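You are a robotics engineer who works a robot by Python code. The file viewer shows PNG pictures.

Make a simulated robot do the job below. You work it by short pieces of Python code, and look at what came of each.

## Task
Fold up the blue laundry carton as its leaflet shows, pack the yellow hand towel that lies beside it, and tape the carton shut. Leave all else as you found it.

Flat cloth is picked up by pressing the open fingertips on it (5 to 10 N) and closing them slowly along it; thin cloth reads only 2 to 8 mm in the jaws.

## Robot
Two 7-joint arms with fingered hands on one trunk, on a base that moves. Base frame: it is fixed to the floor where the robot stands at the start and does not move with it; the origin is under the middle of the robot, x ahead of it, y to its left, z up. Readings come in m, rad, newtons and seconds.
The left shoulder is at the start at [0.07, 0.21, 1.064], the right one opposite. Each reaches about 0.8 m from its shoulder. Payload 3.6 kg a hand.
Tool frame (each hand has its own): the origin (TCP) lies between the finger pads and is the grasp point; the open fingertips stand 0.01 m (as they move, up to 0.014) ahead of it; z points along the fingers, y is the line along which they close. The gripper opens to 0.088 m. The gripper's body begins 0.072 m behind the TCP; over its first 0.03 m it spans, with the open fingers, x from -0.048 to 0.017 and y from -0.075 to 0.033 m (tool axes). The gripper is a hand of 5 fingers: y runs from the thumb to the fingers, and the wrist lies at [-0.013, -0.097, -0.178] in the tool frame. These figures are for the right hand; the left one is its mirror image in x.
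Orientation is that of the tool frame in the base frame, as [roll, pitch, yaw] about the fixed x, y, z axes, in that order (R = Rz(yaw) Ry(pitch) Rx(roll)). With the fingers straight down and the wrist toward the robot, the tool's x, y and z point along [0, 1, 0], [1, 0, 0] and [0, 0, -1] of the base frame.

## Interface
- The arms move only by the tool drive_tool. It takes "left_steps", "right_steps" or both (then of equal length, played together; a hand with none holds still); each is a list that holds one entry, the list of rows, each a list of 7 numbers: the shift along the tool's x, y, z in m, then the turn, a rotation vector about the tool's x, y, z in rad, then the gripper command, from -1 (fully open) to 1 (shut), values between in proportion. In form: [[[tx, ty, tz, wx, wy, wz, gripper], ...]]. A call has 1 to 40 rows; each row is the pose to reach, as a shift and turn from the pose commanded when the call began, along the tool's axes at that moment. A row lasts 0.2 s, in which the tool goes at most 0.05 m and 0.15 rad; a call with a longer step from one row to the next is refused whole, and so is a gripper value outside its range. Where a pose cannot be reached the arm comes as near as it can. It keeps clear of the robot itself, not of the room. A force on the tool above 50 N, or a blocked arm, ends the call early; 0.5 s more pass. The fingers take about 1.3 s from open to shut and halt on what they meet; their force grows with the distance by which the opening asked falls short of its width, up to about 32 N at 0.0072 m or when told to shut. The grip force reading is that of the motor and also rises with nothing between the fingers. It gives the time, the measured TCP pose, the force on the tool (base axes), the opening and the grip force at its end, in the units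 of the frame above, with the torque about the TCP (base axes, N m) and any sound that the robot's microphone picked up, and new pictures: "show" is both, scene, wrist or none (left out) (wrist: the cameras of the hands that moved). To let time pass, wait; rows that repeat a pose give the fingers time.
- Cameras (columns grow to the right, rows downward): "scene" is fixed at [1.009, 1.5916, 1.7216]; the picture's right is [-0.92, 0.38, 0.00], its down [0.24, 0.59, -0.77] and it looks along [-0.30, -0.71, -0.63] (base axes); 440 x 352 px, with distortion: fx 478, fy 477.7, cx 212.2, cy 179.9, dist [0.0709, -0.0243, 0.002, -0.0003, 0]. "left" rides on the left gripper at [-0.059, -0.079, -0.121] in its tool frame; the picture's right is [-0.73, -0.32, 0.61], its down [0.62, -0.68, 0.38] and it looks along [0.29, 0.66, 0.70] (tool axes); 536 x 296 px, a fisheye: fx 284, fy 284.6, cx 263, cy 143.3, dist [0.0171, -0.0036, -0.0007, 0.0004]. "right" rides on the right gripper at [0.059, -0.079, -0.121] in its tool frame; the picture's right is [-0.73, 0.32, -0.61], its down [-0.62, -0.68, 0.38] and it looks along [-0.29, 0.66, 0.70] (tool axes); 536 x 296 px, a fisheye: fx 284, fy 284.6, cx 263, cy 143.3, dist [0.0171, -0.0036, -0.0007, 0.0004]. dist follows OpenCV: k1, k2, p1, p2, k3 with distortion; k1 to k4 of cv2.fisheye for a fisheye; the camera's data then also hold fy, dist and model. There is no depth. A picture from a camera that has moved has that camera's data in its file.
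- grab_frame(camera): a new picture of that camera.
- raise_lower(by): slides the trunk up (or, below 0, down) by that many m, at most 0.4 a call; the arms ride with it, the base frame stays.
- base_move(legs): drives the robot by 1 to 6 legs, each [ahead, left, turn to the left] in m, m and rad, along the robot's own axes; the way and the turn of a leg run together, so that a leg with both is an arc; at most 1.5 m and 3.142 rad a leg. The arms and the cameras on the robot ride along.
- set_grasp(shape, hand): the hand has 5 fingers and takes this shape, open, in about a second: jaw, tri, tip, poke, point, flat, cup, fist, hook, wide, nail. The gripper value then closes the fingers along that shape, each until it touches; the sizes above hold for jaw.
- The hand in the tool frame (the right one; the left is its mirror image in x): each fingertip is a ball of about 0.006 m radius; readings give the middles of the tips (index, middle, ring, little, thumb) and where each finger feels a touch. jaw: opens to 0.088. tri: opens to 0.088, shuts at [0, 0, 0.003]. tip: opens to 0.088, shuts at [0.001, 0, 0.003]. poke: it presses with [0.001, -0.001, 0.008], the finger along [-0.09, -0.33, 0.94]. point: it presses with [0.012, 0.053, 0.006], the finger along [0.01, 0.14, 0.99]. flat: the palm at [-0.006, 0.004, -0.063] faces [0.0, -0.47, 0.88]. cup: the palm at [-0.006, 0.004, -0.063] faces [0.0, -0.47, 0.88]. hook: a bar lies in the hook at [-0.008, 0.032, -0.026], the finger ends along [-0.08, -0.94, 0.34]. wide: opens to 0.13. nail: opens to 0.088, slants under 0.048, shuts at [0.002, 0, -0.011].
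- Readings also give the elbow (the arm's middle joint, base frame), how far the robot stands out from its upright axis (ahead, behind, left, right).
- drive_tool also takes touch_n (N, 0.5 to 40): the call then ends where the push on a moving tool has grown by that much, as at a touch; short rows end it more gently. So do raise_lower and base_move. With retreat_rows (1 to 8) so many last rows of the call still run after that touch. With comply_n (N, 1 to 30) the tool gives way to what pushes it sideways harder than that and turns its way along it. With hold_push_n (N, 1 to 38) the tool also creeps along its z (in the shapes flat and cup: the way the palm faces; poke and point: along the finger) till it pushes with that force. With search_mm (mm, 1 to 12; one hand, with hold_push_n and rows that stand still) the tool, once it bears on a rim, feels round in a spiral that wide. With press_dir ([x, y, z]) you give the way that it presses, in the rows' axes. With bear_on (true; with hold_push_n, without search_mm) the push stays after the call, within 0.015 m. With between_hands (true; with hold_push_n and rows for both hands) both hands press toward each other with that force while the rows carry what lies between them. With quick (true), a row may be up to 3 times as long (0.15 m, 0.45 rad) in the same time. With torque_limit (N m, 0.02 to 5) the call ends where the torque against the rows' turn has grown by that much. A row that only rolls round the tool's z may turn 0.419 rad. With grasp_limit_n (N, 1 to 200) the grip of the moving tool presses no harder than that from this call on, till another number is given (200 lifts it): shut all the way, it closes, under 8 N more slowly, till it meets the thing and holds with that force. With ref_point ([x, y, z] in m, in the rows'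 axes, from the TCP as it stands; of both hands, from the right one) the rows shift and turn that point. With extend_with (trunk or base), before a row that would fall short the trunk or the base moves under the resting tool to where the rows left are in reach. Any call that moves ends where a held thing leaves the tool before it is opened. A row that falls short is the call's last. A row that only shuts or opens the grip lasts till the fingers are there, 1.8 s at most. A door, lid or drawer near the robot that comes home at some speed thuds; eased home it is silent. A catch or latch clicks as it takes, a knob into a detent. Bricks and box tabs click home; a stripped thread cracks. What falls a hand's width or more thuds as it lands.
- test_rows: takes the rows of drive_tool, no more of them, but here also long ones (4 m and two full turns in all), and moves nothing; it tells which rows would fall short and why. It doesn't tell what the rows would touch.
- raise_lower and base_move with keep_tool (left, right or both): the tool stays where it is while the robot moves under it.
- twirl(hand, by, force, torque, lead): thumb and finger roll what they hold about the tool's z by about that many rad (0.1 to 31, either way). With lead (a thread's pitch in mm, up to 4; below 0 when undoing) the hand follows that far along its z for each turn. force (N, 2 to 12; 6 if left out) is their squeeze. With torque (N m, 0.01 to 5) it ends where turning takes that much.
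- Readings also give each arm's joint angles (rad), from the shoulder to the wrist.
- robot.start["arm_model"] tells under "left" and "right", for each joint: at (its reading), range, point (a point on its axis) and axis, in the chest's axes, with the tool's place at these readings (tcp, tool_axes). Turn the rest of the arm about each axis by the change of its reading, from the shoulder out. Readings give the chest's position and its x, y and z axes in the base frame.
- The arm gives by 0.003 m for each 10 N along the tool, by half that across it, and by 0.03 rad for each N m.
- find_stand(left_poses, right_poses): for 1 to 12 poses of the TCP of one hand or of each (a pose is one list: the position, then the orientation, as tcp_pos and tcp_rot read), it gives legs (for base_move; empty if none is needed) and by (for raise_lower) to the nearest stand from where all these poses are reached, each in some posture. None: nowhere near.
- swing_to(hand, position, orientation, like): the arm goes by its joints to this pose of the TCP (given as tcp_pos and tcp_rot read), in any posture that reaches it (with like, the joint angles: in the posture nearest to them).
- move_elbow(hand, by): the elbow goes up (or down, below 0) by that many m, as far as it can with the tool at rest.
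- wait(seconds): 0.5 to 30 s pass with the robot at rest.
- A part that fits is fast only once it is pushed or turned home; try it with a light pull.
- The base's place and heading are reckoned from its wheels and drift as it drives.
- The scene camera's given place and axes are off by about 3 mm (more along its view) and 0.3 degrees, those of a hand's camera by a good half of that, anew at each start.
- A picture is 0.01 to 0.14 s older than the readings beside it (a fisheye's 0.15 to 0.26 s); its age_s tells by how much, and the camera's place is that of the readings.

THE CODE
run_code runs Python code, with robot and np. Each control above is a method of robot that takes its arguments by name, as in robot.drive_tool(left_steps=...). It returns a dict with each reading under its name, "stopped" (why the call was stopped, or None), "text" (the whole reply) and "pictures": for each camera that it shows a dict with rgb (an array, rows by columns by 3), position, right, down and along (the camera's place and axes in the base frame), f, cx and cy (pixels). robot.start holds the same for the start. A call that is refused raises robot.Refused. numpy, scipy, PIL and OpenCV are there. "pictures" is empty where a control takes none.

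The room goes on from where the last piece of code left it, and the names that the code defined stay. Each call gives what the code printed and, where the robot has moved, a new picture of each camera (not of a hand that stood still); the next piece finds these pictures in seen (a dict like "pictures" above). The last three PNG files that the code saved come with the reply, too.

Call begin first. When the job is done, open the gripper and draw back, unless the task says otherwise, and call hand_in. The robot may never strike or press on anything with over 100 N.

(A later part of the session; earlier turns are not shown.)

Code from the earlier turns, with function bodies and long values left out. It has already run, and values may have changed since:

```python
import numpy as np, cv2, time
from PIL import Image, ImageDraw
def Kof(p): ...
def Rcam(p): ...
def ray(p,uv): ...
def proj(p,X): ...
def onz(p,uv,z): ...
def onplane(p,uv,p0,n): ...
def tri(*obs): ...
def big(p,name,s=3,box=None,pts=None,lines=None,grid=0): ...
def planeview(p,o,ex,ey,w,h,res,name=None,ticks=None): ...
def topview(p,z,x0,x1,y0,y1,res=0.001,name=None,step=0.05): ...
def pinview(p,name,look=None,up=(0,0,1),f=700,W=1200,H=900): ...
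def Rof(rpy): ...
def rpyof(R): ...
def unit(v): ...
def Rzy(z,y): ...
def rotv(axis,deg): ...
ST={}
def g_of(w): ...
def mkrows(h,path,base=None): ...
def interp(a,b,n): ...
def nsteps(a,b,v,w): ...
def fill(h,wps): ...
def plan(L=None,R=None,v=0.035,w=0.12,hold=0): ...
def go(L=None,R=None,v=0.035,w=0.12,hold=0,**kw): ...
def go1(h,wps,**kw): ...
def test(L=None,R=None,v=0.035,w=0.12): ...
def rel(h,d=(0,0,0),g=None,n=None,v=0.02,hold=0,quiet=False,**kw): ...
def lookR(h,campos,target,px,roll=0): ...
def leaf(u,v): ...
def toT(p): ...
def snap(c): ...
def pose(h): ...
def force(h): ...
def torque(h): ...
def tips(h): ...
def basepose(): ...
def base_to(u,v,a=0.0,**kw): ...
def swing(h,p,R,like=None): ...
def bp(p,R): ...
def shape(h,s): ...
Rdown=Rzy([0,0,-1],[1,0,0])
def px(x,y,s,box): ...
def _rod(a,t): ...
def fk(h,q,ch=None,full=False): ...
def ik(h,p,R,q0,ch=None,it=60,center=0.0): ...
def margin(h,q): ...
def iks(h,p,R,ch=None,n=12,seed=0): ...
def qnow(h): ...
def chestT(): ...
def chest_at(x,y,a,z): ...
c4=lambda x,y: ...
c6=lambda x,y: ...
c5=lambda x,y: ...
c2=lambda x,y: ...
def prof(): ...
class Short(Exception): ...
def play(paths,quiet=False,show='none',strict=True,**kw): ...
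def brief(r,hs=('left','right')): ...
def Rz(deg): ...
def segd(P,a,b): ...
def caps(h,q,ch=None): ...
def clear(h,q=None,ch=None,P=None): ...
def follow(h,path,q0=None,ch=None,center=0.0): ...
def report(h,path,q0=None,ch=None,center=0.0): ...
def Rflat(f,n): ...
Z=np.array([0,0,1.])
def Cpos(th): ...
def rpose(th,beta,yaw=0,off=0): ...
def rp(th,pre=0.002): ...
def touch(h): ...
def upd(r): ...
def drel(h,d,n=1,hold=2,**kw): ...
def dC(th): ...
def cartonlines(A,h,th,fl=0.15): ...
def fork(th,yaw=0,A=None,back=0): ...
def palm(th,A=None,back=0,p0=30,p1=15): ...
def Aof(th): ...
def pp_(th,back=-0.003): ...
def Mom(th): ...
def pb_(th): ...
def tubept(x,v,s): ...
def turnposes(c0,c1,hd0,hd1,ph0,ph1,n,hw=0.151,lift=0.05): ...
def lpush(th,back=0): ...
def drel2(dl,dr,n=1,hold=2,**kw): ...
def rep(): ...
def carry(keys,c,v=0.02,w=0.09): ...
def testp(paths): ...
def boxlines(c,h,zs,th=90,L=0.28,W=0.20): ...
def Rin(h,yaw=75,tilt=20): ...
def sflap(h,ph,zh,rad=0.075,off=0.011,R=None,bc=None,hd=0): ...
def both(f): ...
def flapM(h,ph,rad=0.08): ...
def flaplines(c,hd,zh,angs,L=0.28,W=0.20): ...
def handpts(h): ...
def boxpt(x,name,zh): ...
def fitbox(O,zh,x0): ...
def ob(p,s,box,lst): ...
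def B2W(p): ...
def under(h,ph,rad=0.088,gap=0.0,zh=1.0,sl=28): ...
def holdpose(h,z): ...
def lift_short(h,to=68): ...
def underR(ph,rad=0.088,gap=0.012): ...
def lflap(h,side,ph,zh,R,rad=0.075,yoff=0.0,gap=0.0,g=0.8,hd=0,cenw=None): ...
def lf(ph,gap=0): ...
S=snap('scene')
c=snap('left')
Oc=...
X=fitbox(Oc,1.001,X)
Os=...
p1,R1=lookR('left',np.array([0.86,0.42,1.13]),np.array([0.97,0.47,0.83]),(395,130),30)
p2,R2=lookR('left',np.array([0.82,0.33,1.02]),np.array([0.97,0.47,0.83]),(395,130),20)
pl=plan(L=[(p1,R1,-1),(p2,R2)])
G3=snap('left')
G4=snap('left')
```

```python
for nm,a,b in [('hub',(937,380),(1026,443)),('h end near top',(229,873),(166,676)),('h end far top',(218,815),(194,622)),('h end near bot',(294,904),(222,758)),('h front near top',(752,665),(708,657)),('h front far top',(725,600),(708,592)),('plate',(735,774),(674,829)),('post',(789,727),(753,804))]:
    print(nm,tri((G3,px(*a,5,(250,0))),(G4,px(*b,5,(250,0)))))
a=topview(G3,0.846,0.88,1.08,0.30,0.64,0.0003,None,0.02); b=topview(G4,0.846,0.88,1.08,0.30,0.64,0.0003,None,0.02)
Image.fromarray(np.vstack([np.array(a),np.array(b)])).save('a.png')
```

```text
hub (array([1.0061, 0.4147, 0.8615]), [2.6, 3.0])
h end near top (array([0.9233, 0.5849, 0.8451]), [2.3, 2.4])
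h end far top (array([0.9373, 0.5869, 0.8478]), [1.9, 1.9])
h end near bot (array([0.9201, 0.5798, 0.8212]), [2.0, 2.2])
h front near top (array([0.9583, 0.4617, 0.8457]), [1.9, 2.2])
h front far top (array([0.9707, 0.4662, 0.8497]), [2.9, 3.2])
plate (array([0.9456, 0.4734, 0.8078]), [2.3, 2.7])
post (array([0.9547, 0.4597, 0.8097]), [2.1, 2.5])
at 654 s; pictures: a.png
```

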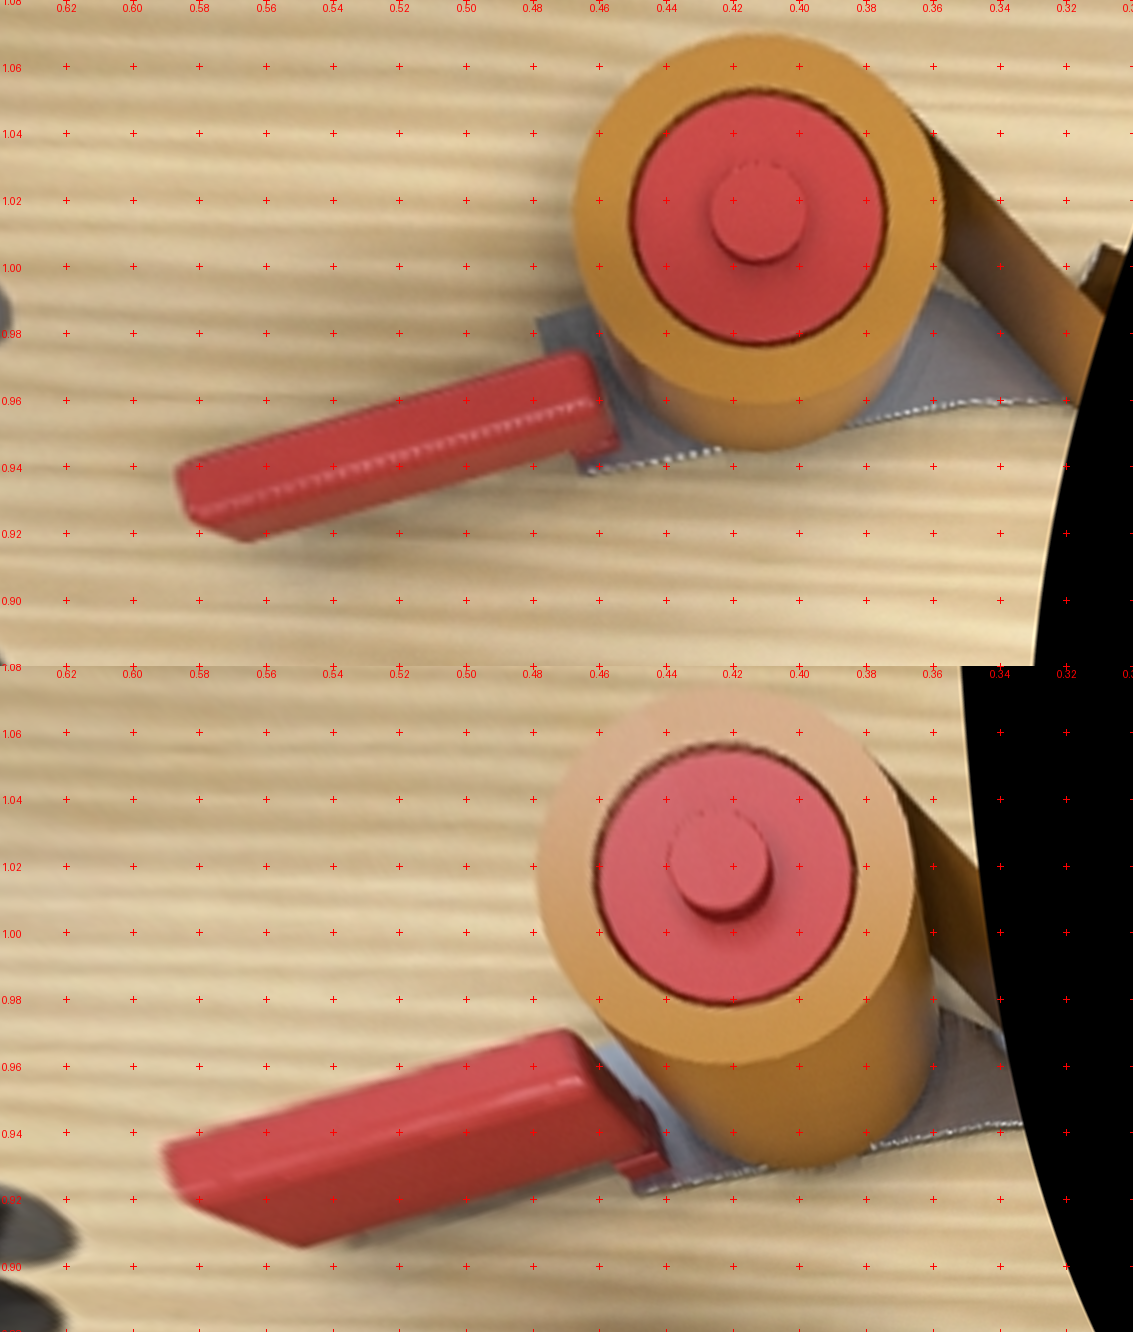

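```python
g1=unit([0.272,-0.962,0]); g2=np.cross(Z,g1); HF=np.array([0.966,0.462,0.831])
GUN0=dict(HF=HF.copy(),g1=g1.copy(),hub=np.array([1.0068,0.415,0.86]),roller=np.array([0.979,0.2985,0.831]))
Rg=Rzy([0,0,-1],g2); pg=HF-0.029*g1; pg[2]=0.828
pl=plan(L=[([0.89,0.46,0.96],Rg,-0.3),(pg+0.07*Z,Rg),(pg,Rg)]); report('left',pl['left'])
r=go(L=[([0.89,0.46,0.96],Rg,-0.3),(pg+0.05*Z,Rg)]); print(clear('left'))
c=snap('left'); 
HL=[(HF+s*0.01*g2+0.015*Z,HF-0.128*g1+s*0.01*g2+0.015*Z) for s in(-1,1)]
big(c,'a.png',3,lines=HL);
```

```text
left maxerr 0.000 0.001 minmargin 0.09 leaf 0.062 qend [ 1.54  0.72 -2.36  0.94  1.54 -0.36  0.8 ]
t=657.3
  L p=[0.9572 0.492  0.876 ] y=[0.96 0.27 0.  ] z=[-0.  0. -1.] F=[ 0.1  0.5 -0.8] w=0.0585 gf=0.2 q=[ 1.5  0.9 -2.   1.   1.3 -0.6  0.8]
0.058
at 657 s; pictures: scene, left, a.png
```

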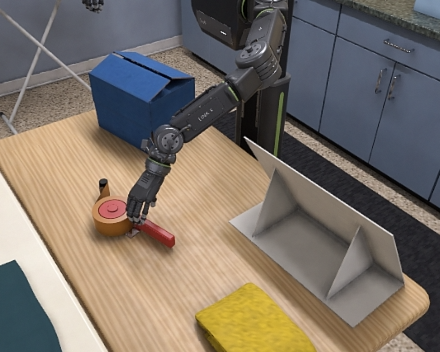

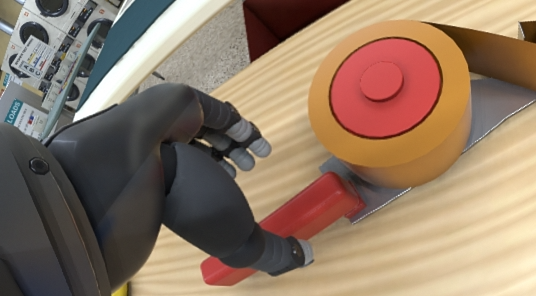

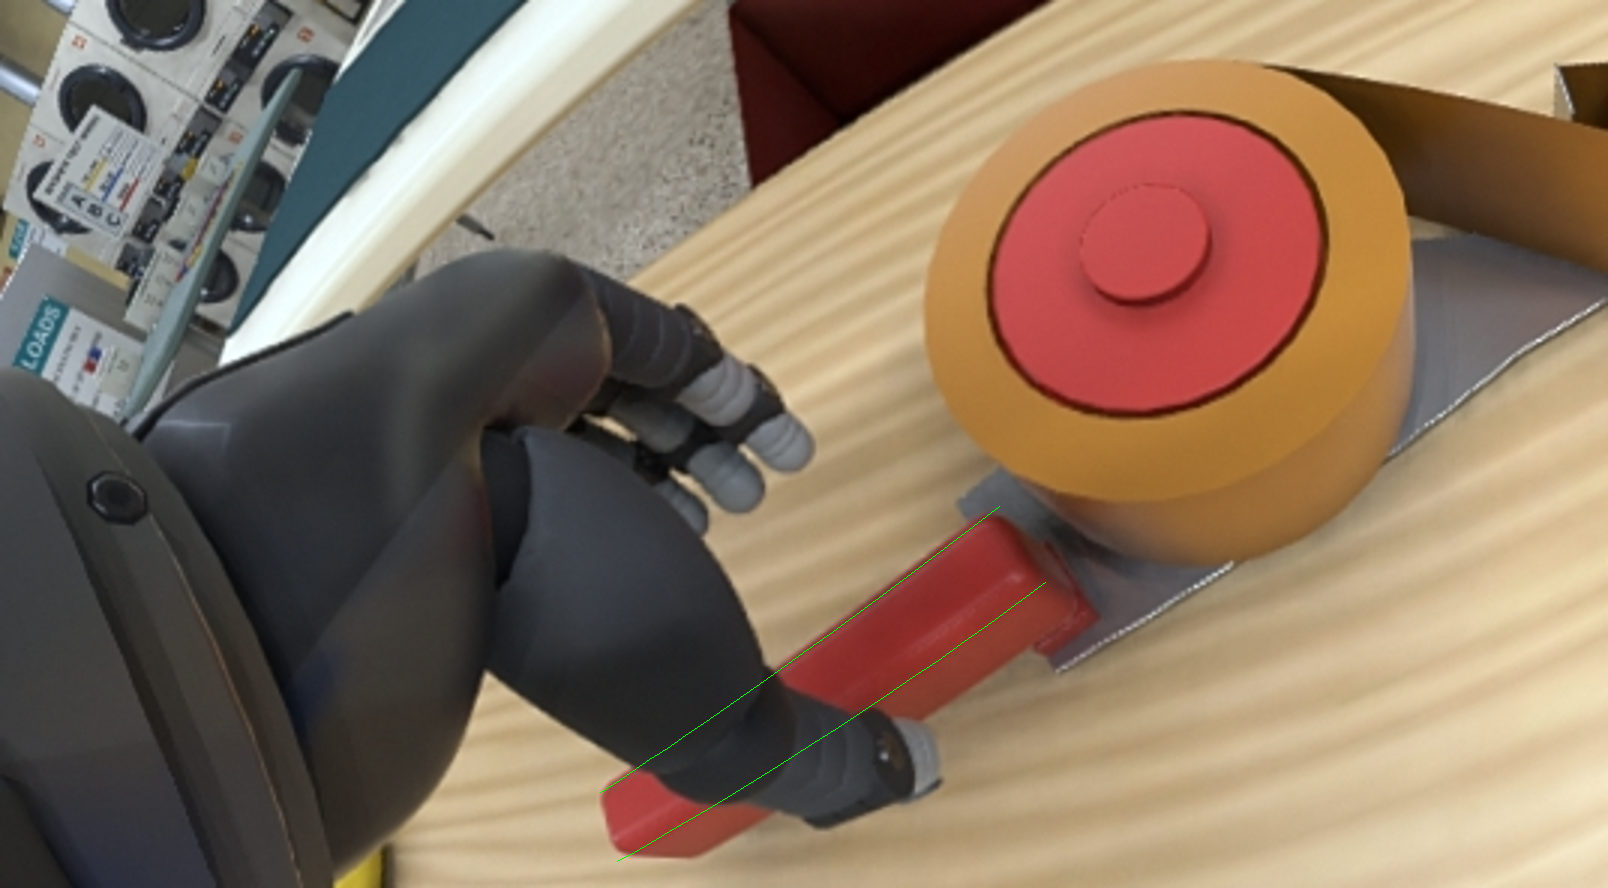

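```python
pg=HF-0.026*g1; pg[2]=0.828
r=go(L=[(pg,Rg)],v=0.012,touch_n=4)
r=rel('left',g=1,hold=8); print(r['left_fingertips'],r.get('left_touch'))
Ga=snap('left'); pa_,Ra_=pose('left')
r=drel('left',0.02*Z,n=5,hold=3); rep(); print(torque('left'),r['left_width'],r.get('left_touch'))
Gb=snap('left')
Image.fromarray(np.vstack([np.array(big(x,None,2)) for x in (Ga,Gb)])).save('a.png'); big(snap('scene'),'b.png',6,(70,130,220,270));
```

```text
t=659.8
  L p=[0.9606 0.4849 0.8288] y=[0.96 0.28 0.  ] z=[-0.  0. -1.] F=[ 0.5 -0.5  0.4] w=0.0585 gf=0.0 q=[ 1.4  0.8 -2.   0.9  1.3 -0.5  0.8]
t=664.0
  L p=[0.9605 0.4846 0.8283] y=[0.96 0.27 0.  ] z=[ 0.  0. -1.] F=[-0.5  0.2  0.1] w=0.0116 gf=31.7 q=[ 1.4  0.8 -2.   0.9  1.3 -0.5  0.8]
  left_mean force: [-0.1, -0.42, 0.02]
  left_touch: [[-0.0044, 0.01, 0.0041], [0.0091, 0.0081, 0.0027], [0.0217, 0.0062, 0.001], [0.0358, 0.0058, -0.0108], [-0.0021, -0.0125, 0.0013]]
  right_mean force: [-0.07, 0.07, -0.2]
[[-0.0043, 0.0135, 0.004], [0.0094, 0.0122, 0.0028], [0.024, 0.011, -0.0007], [0.036, 0.0099, -0.0108], [-0.0024, -0.0156, 0.002]] [[-0.0044, 0.01, 0.0041], [0.0091, 0.0081, 0.0027], [0.0217, 0.0062, 0.001], [0.0358, 0.0058, -0.0108], [-0.0021, -0.0125, 0.0013]]
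L [0.959 0.486 0.848] [-0.2  0.  -4.4] [[0.97, 0.484, 0.844], [0.964, 0.497, 0.846], [0.96, 0.509, 0.848], [0.955, 0.522, 0.859], [0.948, 0.481, 0.846]] 
 R [ 0.696 -0.242  1.12 ] [-0.5 -0.5 -0.1] [] 
[0.0792 0.1665 0.    ] 0.0116 [[-0.0043, 0.0102, 0.0042], [0.0091, 0.0078, 0.002], [0.0219, 0.0076, 0.0], [0.036, 0.0063, -0.0105], [-0.0013, -0.0119, 0.0023]]
at 666 s; pictures: scene, left, a.png, b.png
```

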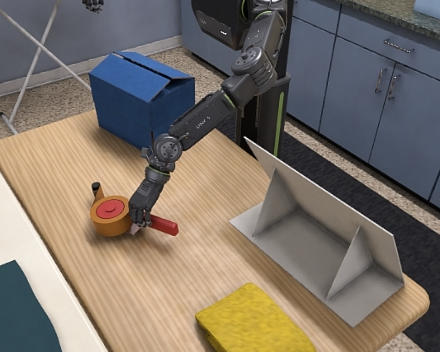

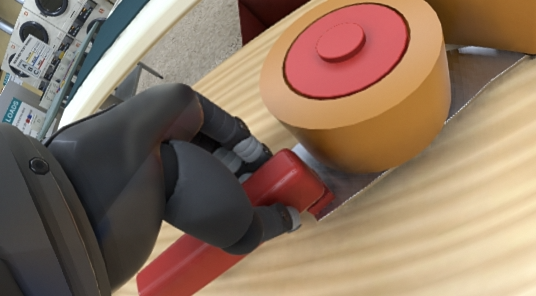

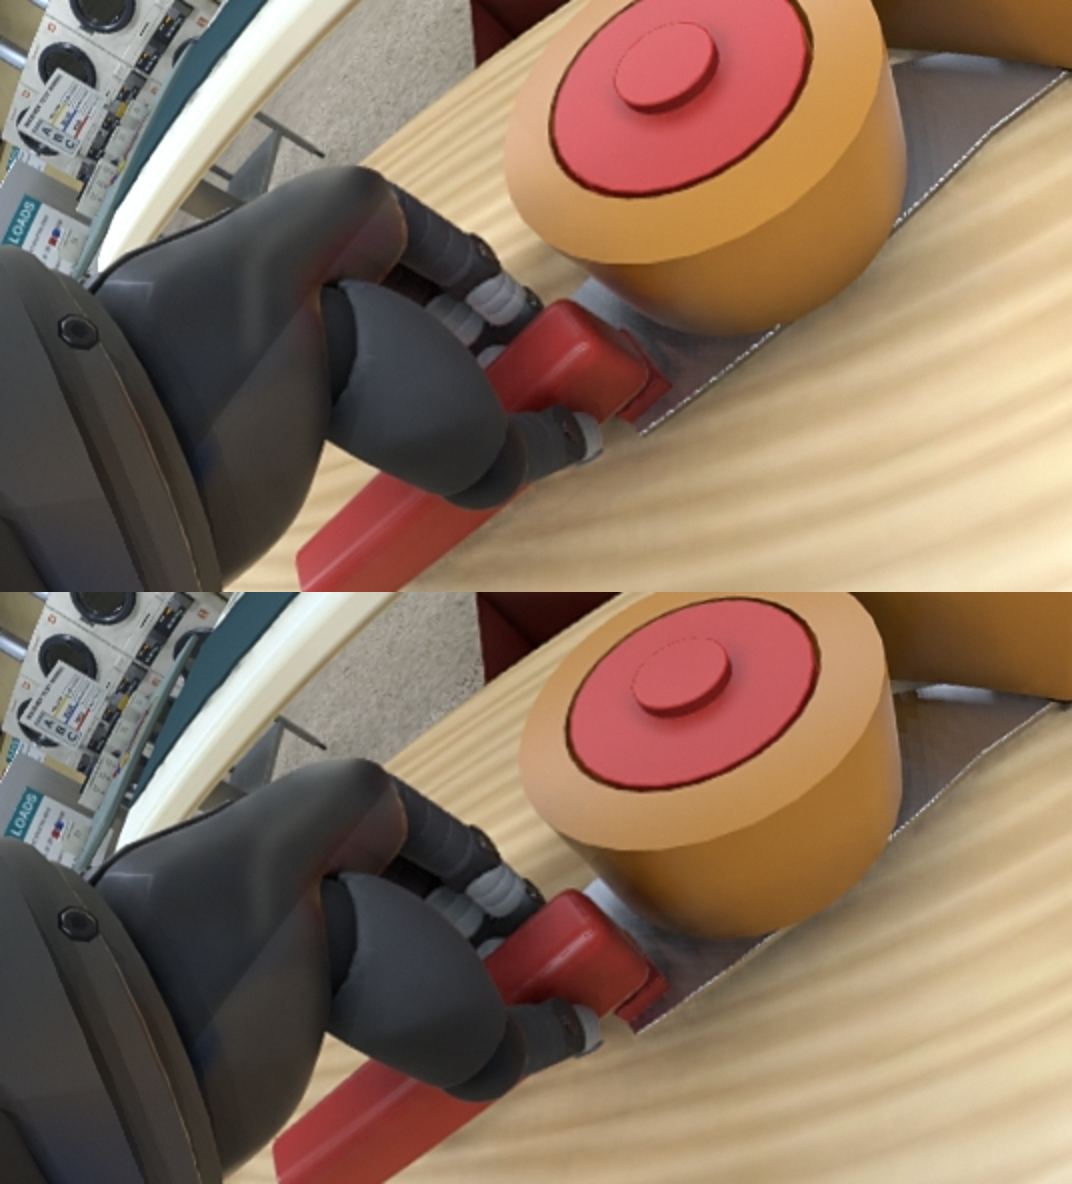

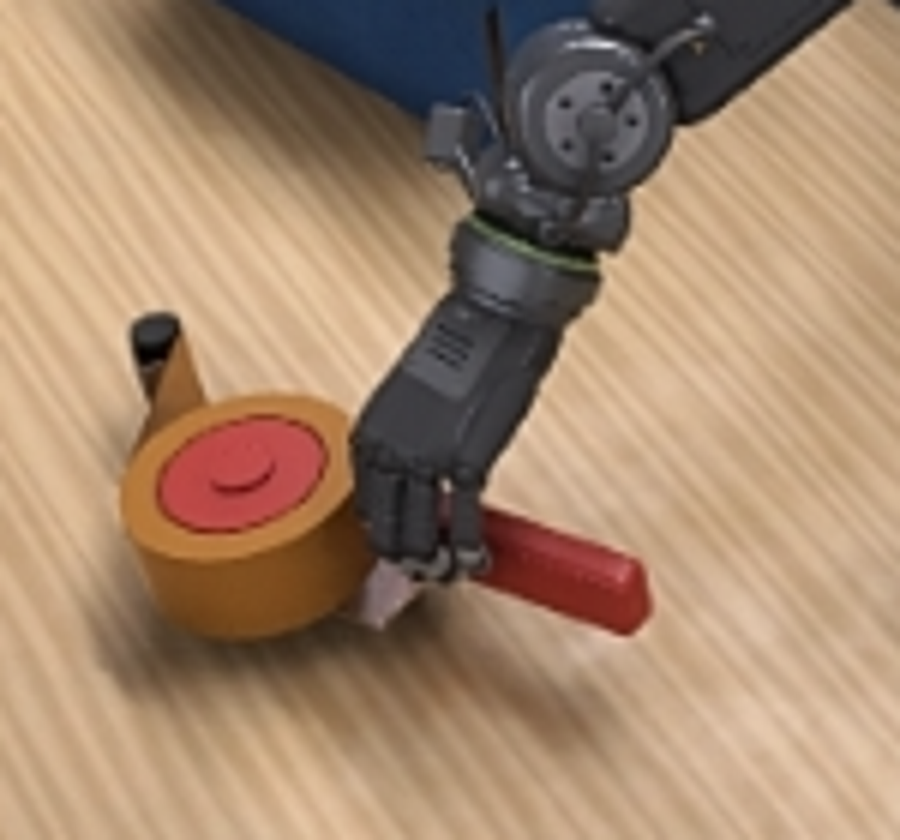

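```python
r=drel('left',-0.02*Z,n=6,hold=2); rep()
r=rel('left',g=-0.3,hold=6,quiet=True)
r=go(L=[(pg+0.06*Z,Rg),([0.88,0.44,0.98],Rg)]); print(clear('left'))
for s_ in ['cup','flat','hook','fist','tri','wide']:
    r=shape('right',s_); print(s_)
    for g in (-0.3,0.3,1):
        r=rel('right',g=g,hold=4,quiet=True); print('  ',g,r['right_width'],np.array(r['right_fingertips']).round(3).tolist())
r=shape('right','jaw')
```

```text
L [0.959 0.485 0.83 ] [ 0.3  0.7 -1.1] [[0.97, 0.482, 0.826], [0.965, 0.496, 0.828], [0.959, 0.509, 0.83], [0.955, 0.521, 0.839], [0.947, 0.48, 0.828]] 
 R [ 0.696 -0.242  1.12 ] [-0.5  0.5  0. ] [] 
t=672.2
  L p=[0.8798 0.4409 0.9792] y=[0.96 0.27 0.  ] z=[ 0.  0. -1.] F=[ 0.1 -1.2  0.3] w=0.0540 gf=0.1 q=[ 1.8  1.2 -2.   1.7  1.1 -0.9  1.1]
0.113
cup
   -0.3 0.0396 [[0.015, 0.075, -0.014], [-0.008, 0.084, -0.01], [-0.031, 0.076, -0.014], [-0.053, 0.058, -0.025], [0.045, 0.034, -0.028]]
   0.3 0.0221 [[0.014, 0.066, -0.008], [-0.008, 0.073, -0.002], [-0.03, 0.067, -0.005], [-0.05, 0.05, -0.02], [0.045, 0.034, -0.028]]
   1 0.0 [[0.007, 0.015, -0.002], [-0.008, 0.013, 0.003], [-0.023, 0.01, -0.002], [-0.038, 0.004, -0.017], [0.045, 0.034, -0.028]]
flat
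   -0.3 0.0001 [[0.01, 0.082, -0.019], [-0.009, 0.09, -0.016], [-0.027, 0.082, -0.02], [-0.046, 0.063, -0.03], [0.035, 0.047, -0.04]]
   0.3 0.0001 [[0.01, 0.082, -0.019], [-0.009, 0.09, -0.016], [-0.027, 0.082, -0.02], [-0.046, 0.063, -0.03], [0.035, 0.047, -0.04]]
   1 0.0001 [[0.01, 0.082, -0.019], [-0.009, 0.09, -0.016], [-0.027, 0.082, -0.02], [-0.046, 0.063, -0.03], [0.035, 0.047, -0.04]]
hook
   -0.3 0.0261 [[0.007, 0.013, -0.023], [-0.009, 0.014, -0.018], [-0.023, 0.011, -0.023], [-0.036, 0.006, -0.034], [0.042, 0.041, -0.035]]
   0.3 0.0139 [[0.006, 0.007, -0.033], [-0.008, 0.008, -0.03], [-0.023, 0.005, -0.033], [-0.037, 0.001, -0.042], [0.041, 0.041, -0.035]]
   1 0.0 [[0.007, 0.002, -0.053], [-0.009, 0.0, -0.051], [-0.024, -0.002, -0.054], [-0.037, -0.001, -0.055], [0.033, 0.045, -0.035]]
fist
   -0.3 0.0 [[0.006, -0.004, -0.048], [-0.008, -0.006, -0.047], [-0.02, -0.007, -0.053], [-0.032, -0.008, -0.056], [0.016, 0.015, -0.016]]
   0.3 0.0 [[0.006, -0.004, -0.048], [-0.008, -0.006, -0.047], [-0.02, -0.007, -0.053], [-0.032, -0.008, -0.056], [0.016, 0.015, -0.016]]
   1 0.0 [[0.006, -0.004, -0.048], [-0.008, -0.006, -0.047], [-0.02, -0.007, -0.053], [-0.032, -0.008, -0.056], [0.016, 0.015, -0.016]]
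tri
   -0.3 0.0583 [[0.007, 0.035, 0.004], [-0.007, 0.034, 0.004], [-0.02, -0.006, -0.047], [-0.03, -0.007, -0.051], [-0.0, -0.035, 0.003]]
   0.3 0.03 [[0.008, 0.021, 0.003], [-0.007, 0.02, 0.002], [-0.02, -0.006, -0.047], [-0.029, -0.006, -0.052], [0.0, -0.022, 0.001]]
   1 0.0 [[0.007, -0.002, 0.002], [-0.007, -0.001, 0.002], [-0.021, -0.007, -0.052], [-0.03, -0.008, -0.057], [0.0, 0.003, -0.001]]
wide
   -0.3 0.0855 [[0.004, 0.048, 0.003], [-0.009, 0.048, 0.003], [-0.023, 0.049, 0.0], [-0.036, 0.047, -0.016], [-0.0, -0.05, 0.002]]
   0.3 0.0453 [[0.005, 0.029, 0.003], [-0.008, 0.03, 0.003], [-0.023, 0.03, 0.0], [-0.036, 0.03, -0.01], [-0.0, -0.03, 0.003]]
   1 0.0002 [[0.004, -0.004, -0.0], [-0.009, -0.003, -0.001], [-0.023, 0.003, -0.0], [-0.036, 0.004, -0.01], [-0.002, 0.016, -0.007]]
at 732 s; pictures: scene, right, left
```

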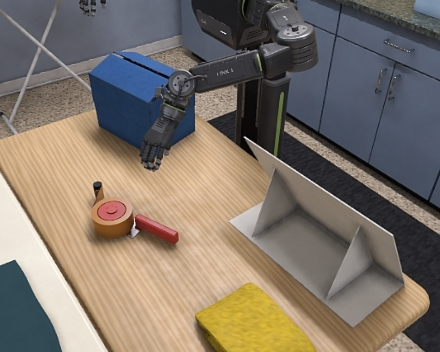

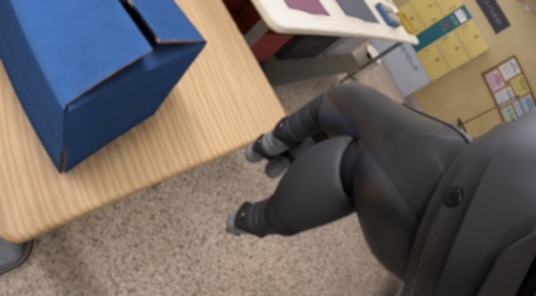

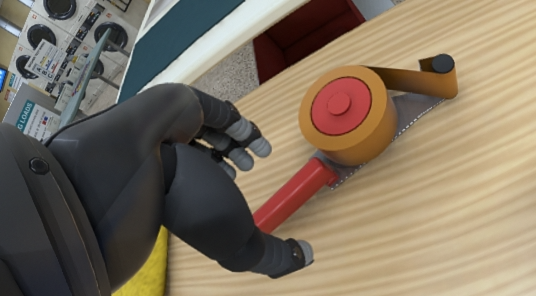

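```python
r=shape('left','hook'); print(r['left_fingertips'])
r=go(L=[([0.90,0.49,0.98],Rz(25)@Rdown)]); print(clear('left'))
c=snap('left'); topview(c,0.846,0.88,1.08,0.28,0.64,0.0003,'a.png',0.02);
```

```text
[[-0.0071, 0.0292, -0.0116], [0.0094, 0.0342, -0.0066], [0.0239, 0.0289, -0.0121], [0.0395, 0.0205, -0.0239], [-0.0408, 0.0427, -0.0358]]
t=735.1
  L p=[0.9005 0.4884 0.9815] y=[ 0.91  0.42 -0.01] z=[-0.   -0.01 -1.  ] F=[-0.3 -1.2 -0.3] w=0.0402 gf=0.0 q=[ 1.8  1.1 -2.1  1.5  1.1 -0.9  1.1]
0.099
at 735 s; pictures: scene, left, a.png
```

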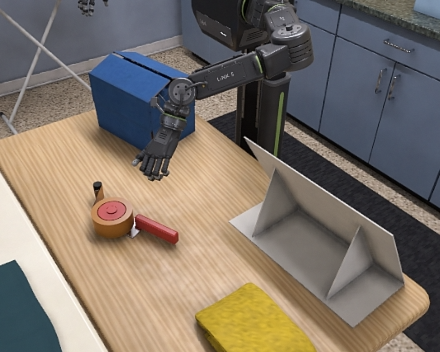

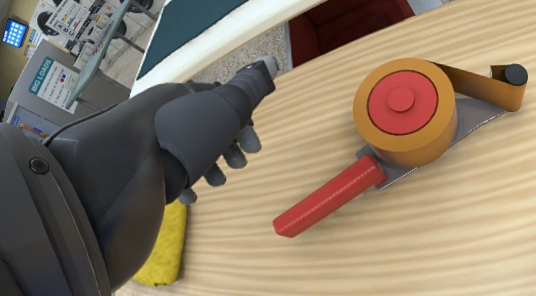

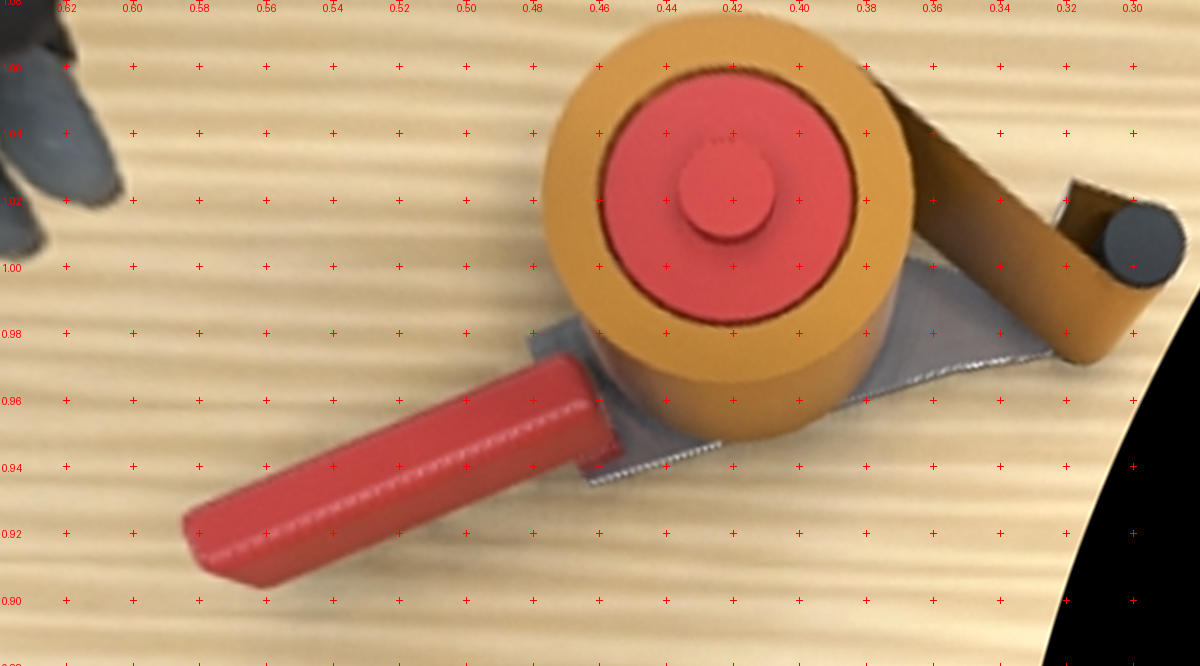

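```python
g1=unit([0.374,-0.927,0]); g2=np.cross(Z,g1); HF=np.array([0.966,0.464,0.831])
r=shape('left','jaw')
Rg=Rzy([0,0,-1],g2); pg=HF-0.034*g1-0.002*g2; pg[2]=0.8125
r=go(L=[(pg+0.08*Z,Rg,-0.1),(pg+0.04*Z,Rg)],hold=3); print(clear('left'))
r=go(L=[(pg,Rg)],v=0.008,touch_n=3)
r=rel('left',g=1,hold=8); print(r['left_fingertips'],r.get('left_touch'))
Ga=snap('left')
r=drel('left',0.02*Z,n=5,hold=3); rep(); print(torque('left')@g1,torque('left')@g2,r['left_width'],r.get('left_touch'))
Gb=snap('left')
Image.fromarray(np.vstack([np.array(big(x,None,2)) for x in (Ga,Gb)])).save('a.png'); big(snap('scene'),'b.png',6,(70,130,220,270));
```

```text
t=737.8
  L p=[0.9518 0.4967 0.8518] y=[0.93 0.38 0.  ] z=[ 0. -0. -1.] F=[ 1.1 -0.1 -0.4] w=0.0497 gf=0.1 q=[ 1.5  0.8 -2.1  1.   1.2 -0.6  1. ]
  left_mean force: [0.09, 0.53, -0.46]
  right_mean force: [-0.1, -0.5, 0.02]
0.053
t=739.8
  L p=[0.9533 0.495  0.8132] y=[ 0.93  0.37 -0.  ] z=[-0. -0. -1.] F=[ 0.4 -0.2  0.4] w=0.0497 gf=0.0 q=[ 1.4  0.8 -2.   0.9  1.2 -0.5  1. ]
t=742.8
  L p=[0.9532 0.4951 0.8127] y=[ 0.93  0.37 -0.  ] z=[ 0. -0. -1.] F=[-0.8 -0.7 -0.3] w=0.0093 gf=32.0 q=[ 1.4  0.8 -2.   0.9  1.2 -0.5  1. ]
  left_mean force: [0.0, -0.1, -0.04]
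  left_touch: [[-0.0076, 0.0127, -0.0139], -, -, [0.0366, 0.0091, -0.0181], [-0.0008, -0.0095, -0.0168]]
  right_mean force: [-0.05, -0.22, 0.01]
[[-0.0048, 0.005, 0.0007], [0.0084, 0.0003, -0.0013], [0.0223, 0.0032, -0.0021], [0.0356, 0.0076, -0.0099], [-0.0023, -0.0029, -0.002]] [[-0.0076, 0.0127, -0.0139], None, None, [0.0366, 0.0091, -0.0181], [-0.0008, -0.0095, -0.0168]]
L [0.952 0.494 0.832] [-0.8 -0.4 -3. ] [[0.966, 0.492, 0.844], [0.949, 0.536, 0.888], [0.945, 0.49, 0.849]] 
 R [ 0.698 -0.243  1.121] [ 0.1  0.4 -0.3] [] 
-0.14372790865744936 0.16106609908033376 0.0093 [[-0.0072, 0.0125, -0.0125], None, None, [0.0404, 0.0126, -0.0564], [-0.0015, -0.0083, -0.017]]
at 745 s; pictures: scene, left, a.png, b.png
```

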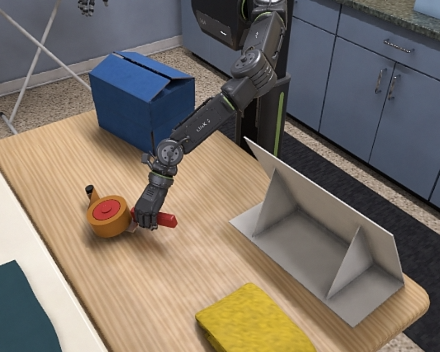

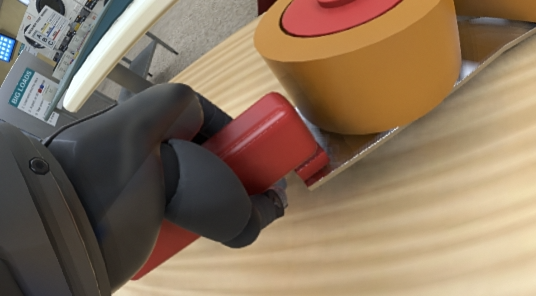

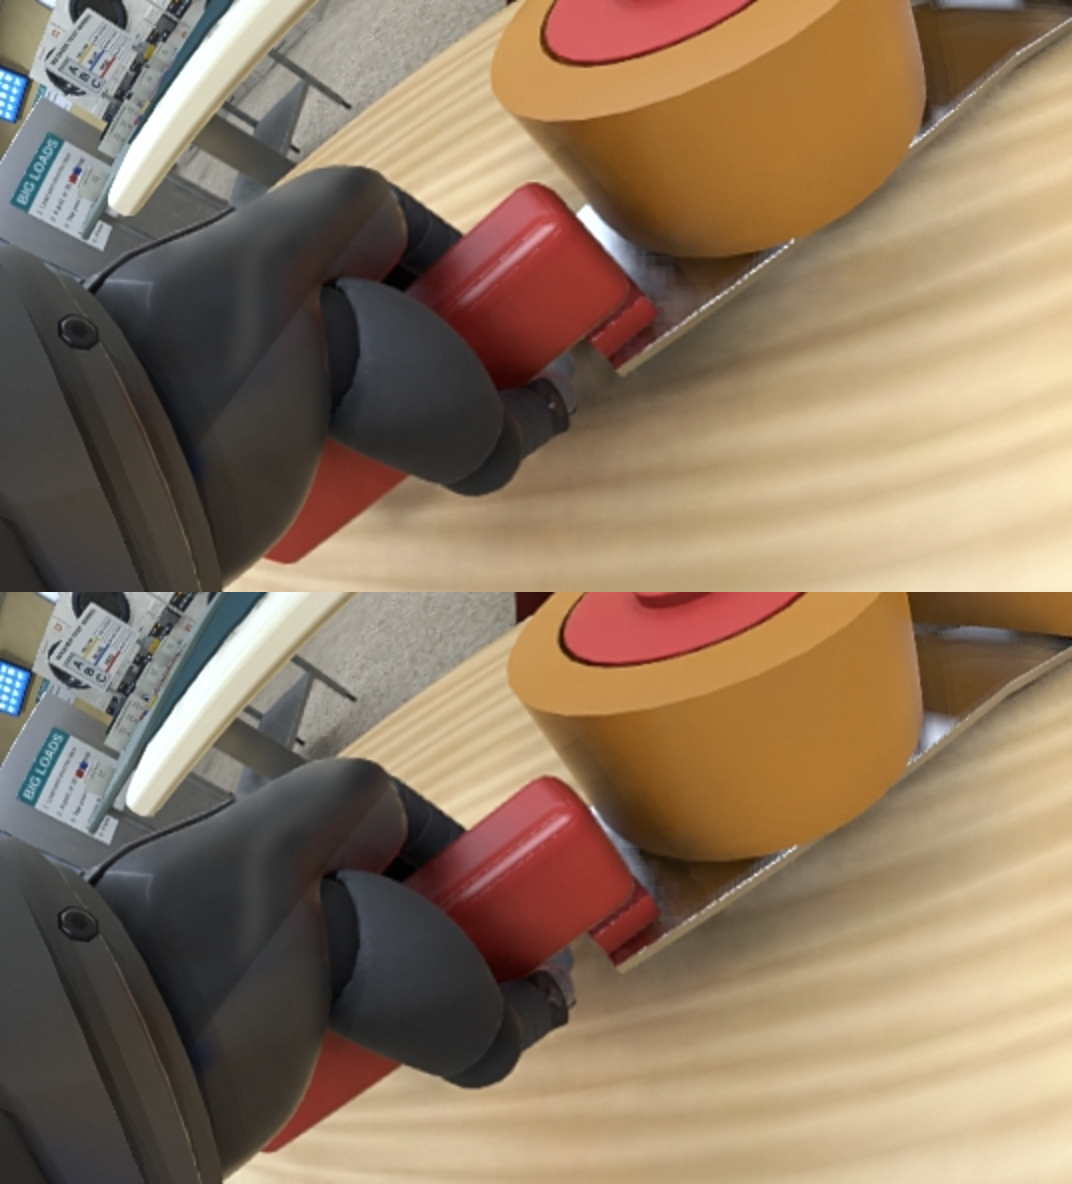

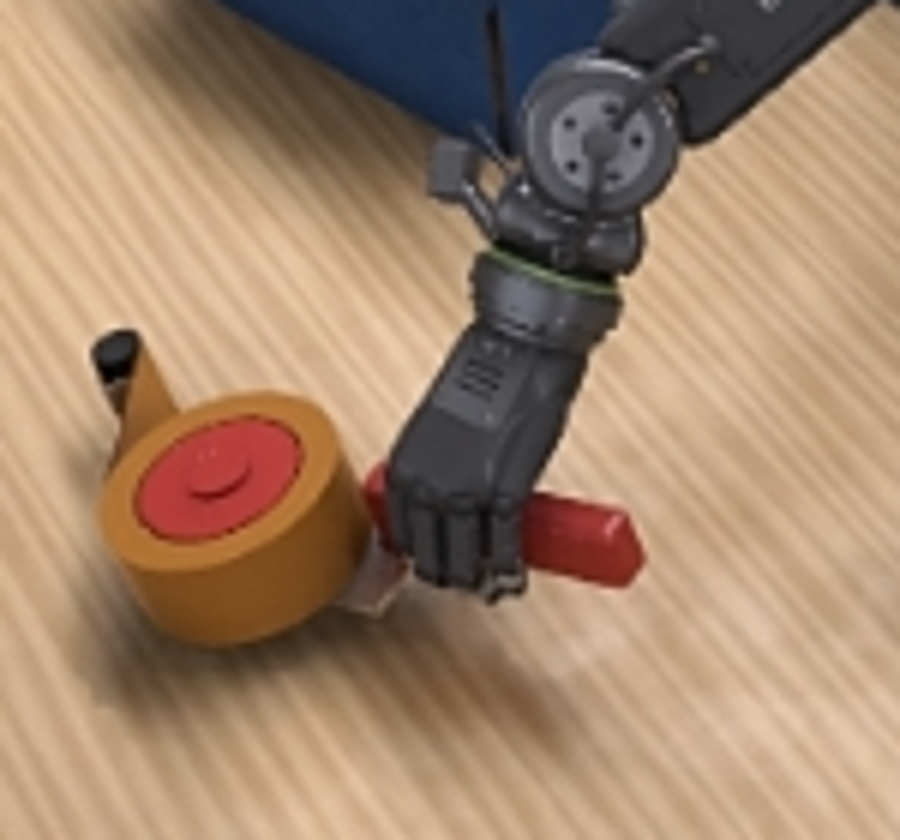

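```python
def gunstate(h='left'):
    p,R=pose(h); print('F',force(h).round(1),'T tool',(R.T@torque(h)).round(2),'w',ST[h+'_width'],'gf',ST[h+'_gripper_force'],ST.get(h+'_touch'))
for i in range(3):
    r=drel('left',0.015*Z,n=4,hold=3); gunstate()
Gc=snap('left')
Image.fromarray(np.vstack([np.array(big(x,None,2)) for x in (Gb,Gc)])).save('a.png'); big(snap('scene'),'b.png',6,(70,110,220,270));
```

```text
F [ 0.5  0.3 -3.9] T tool [0.13 0.2  0.  ] w 0.0093 gf 32.3 [[-0.0058, 0.013, -0.0129], None, None, [0.0412, 0.0114, -0.0601], [-0.0006, -0.0086, -0.0169]]
F [-0.1 -0.1 -4. ] T tool [0.08 0.34 0.03] w 0.0095 gf 32.0 [[-0.0065, 0.0126, -0.0123], None, None, [0.0413, 0.0117, -0.0635], [-0.0013, -0.0106, -0.0167]]
F [-0.9  0.4 -3.6] T tool [ 0.16  0.3  -0.03] w 0.0095 gf 31.8 [[-0.0073, 0.0137, -0.0121], None, None, [0.0414, 0.0107, -0.0644], [-0.001, -0.0103, -0.0174]]
at 749 s; pictures: scene, left, a.png, b.png
```

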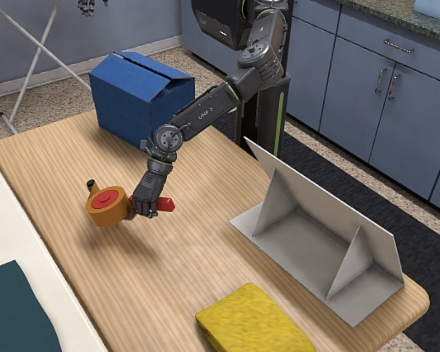

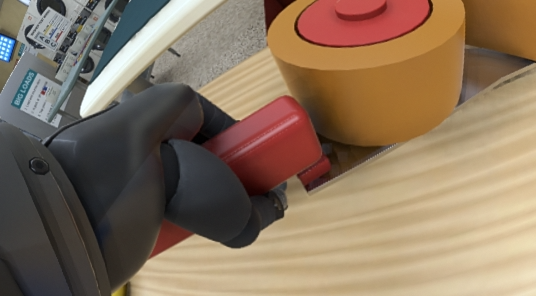

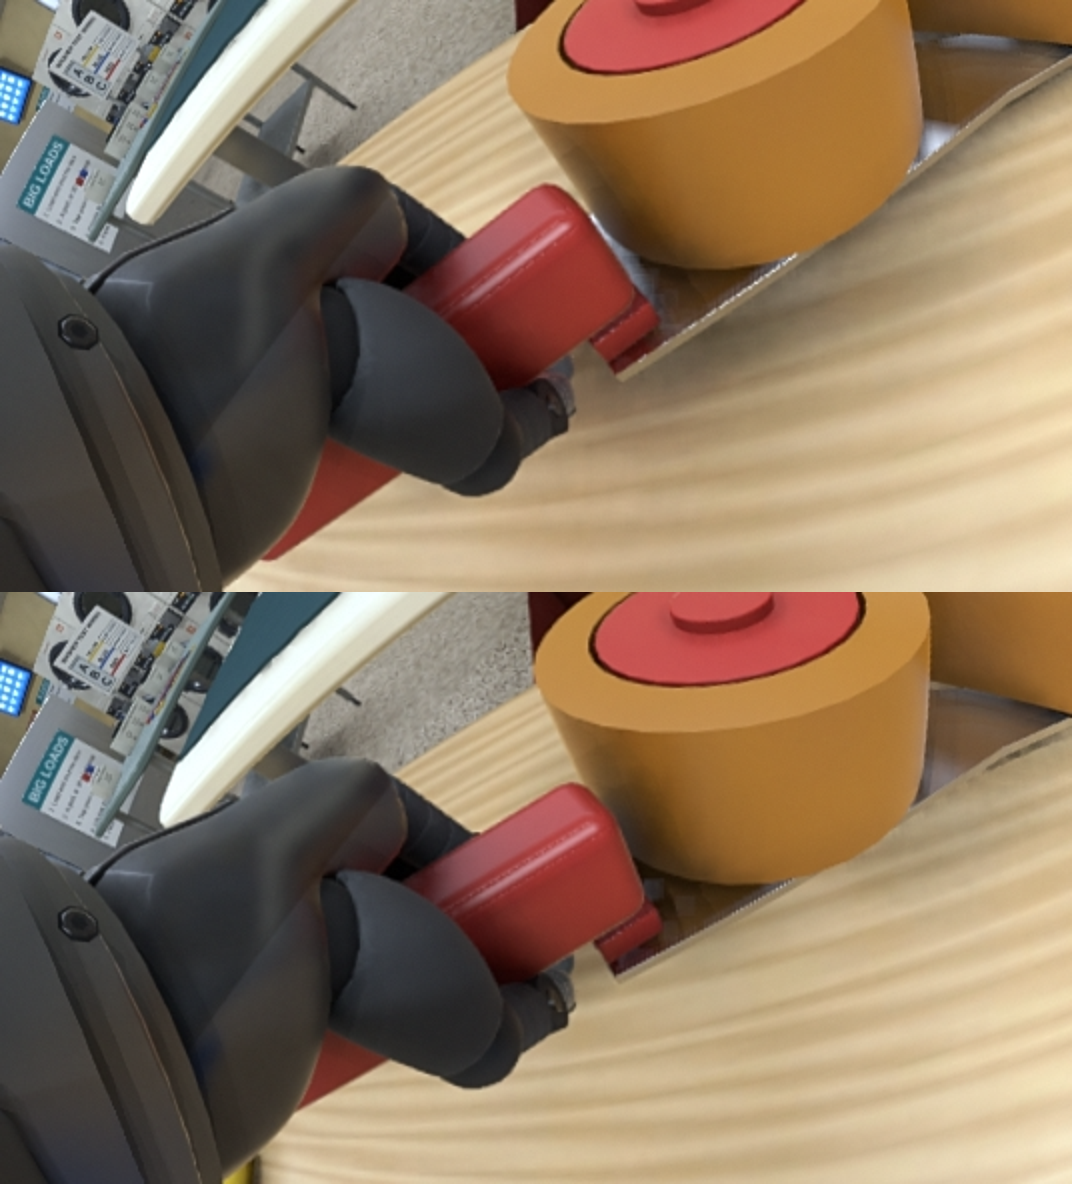

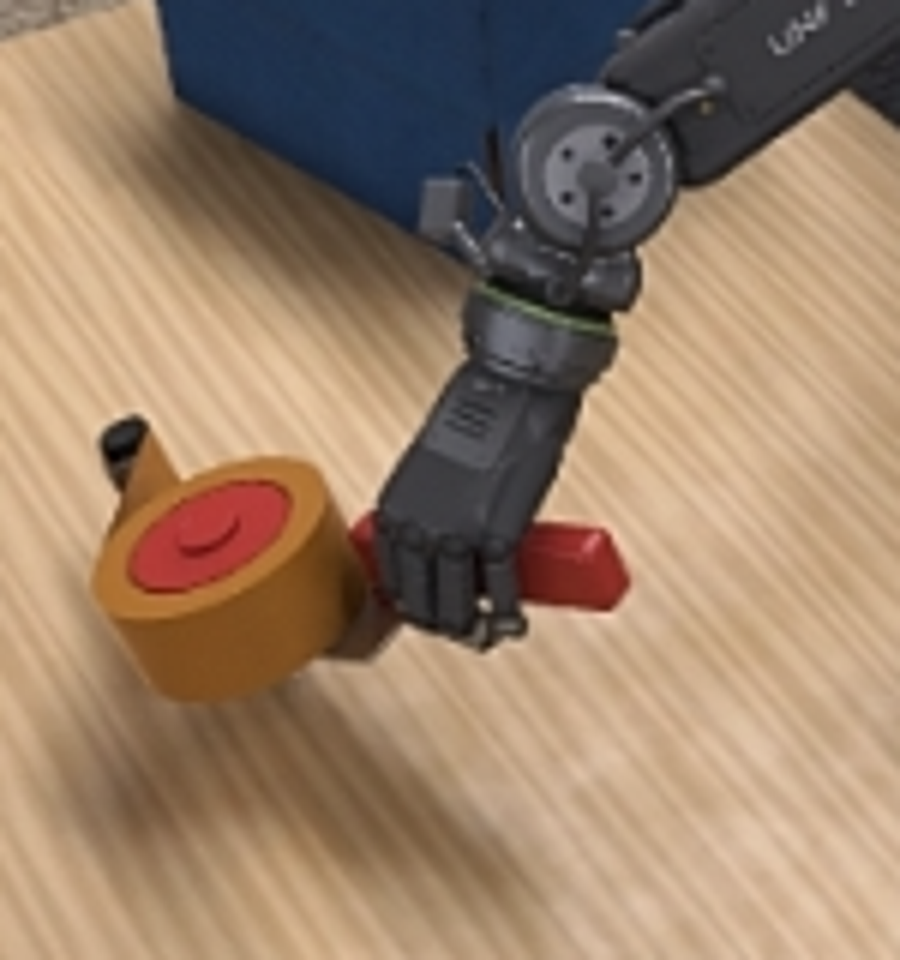

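```python
r=drel('left',-0.035*Z,n=8,hold=3); gunstate()
Ga=snap('left')
r=upd(robot.set_grasp(shape='fist',hand='left')); brief(r,('left',)); gunstate(); print(r['left_fingertips'])
Gb=snap('left')
Image.fromarray(np.vstack([np.array(big(x,None,2)) for x in (Ga,Gb)])).save('a.png'); big(snap('scene'),'b.png',6,(70,110,220,270));
```

```text
F [ 0.5  0.1 -0.4] T tool [ 0.17 -0.14  0.06] w 0.0056 gf 32.4 [[-0.0077, 0.0112, -0.0144], None, None, [0.0407, 0.0117, -0.063], [-0.0004, -0.0121, -0.0216]]
t=753.0
  L p=[0.9517 0.4942 0.8422] y=[0.93 0.37 0.  ] z=[ 0.  0. -1.] F=[0.5 0.6 0.2] w=0.0001 gf=0.1 q=[ 1.4  0.8 -2.   1.   1.2 -0.6  1. ]
F [0.5 0.6 0.2] T tool [-0.06 -0.    0.03] w 0.0001 gf 0.1 None
[[-0.005, -0.005, -0.0471], [0.0075, -0.0066, -0.0464], [0.021, -0.009, -0.0491], [0.0318, -0.0091, -0.051], [-0.0179, 0.0169, -0.016]]
at 753 s; pictures: scene, left, a.png, b.png
```

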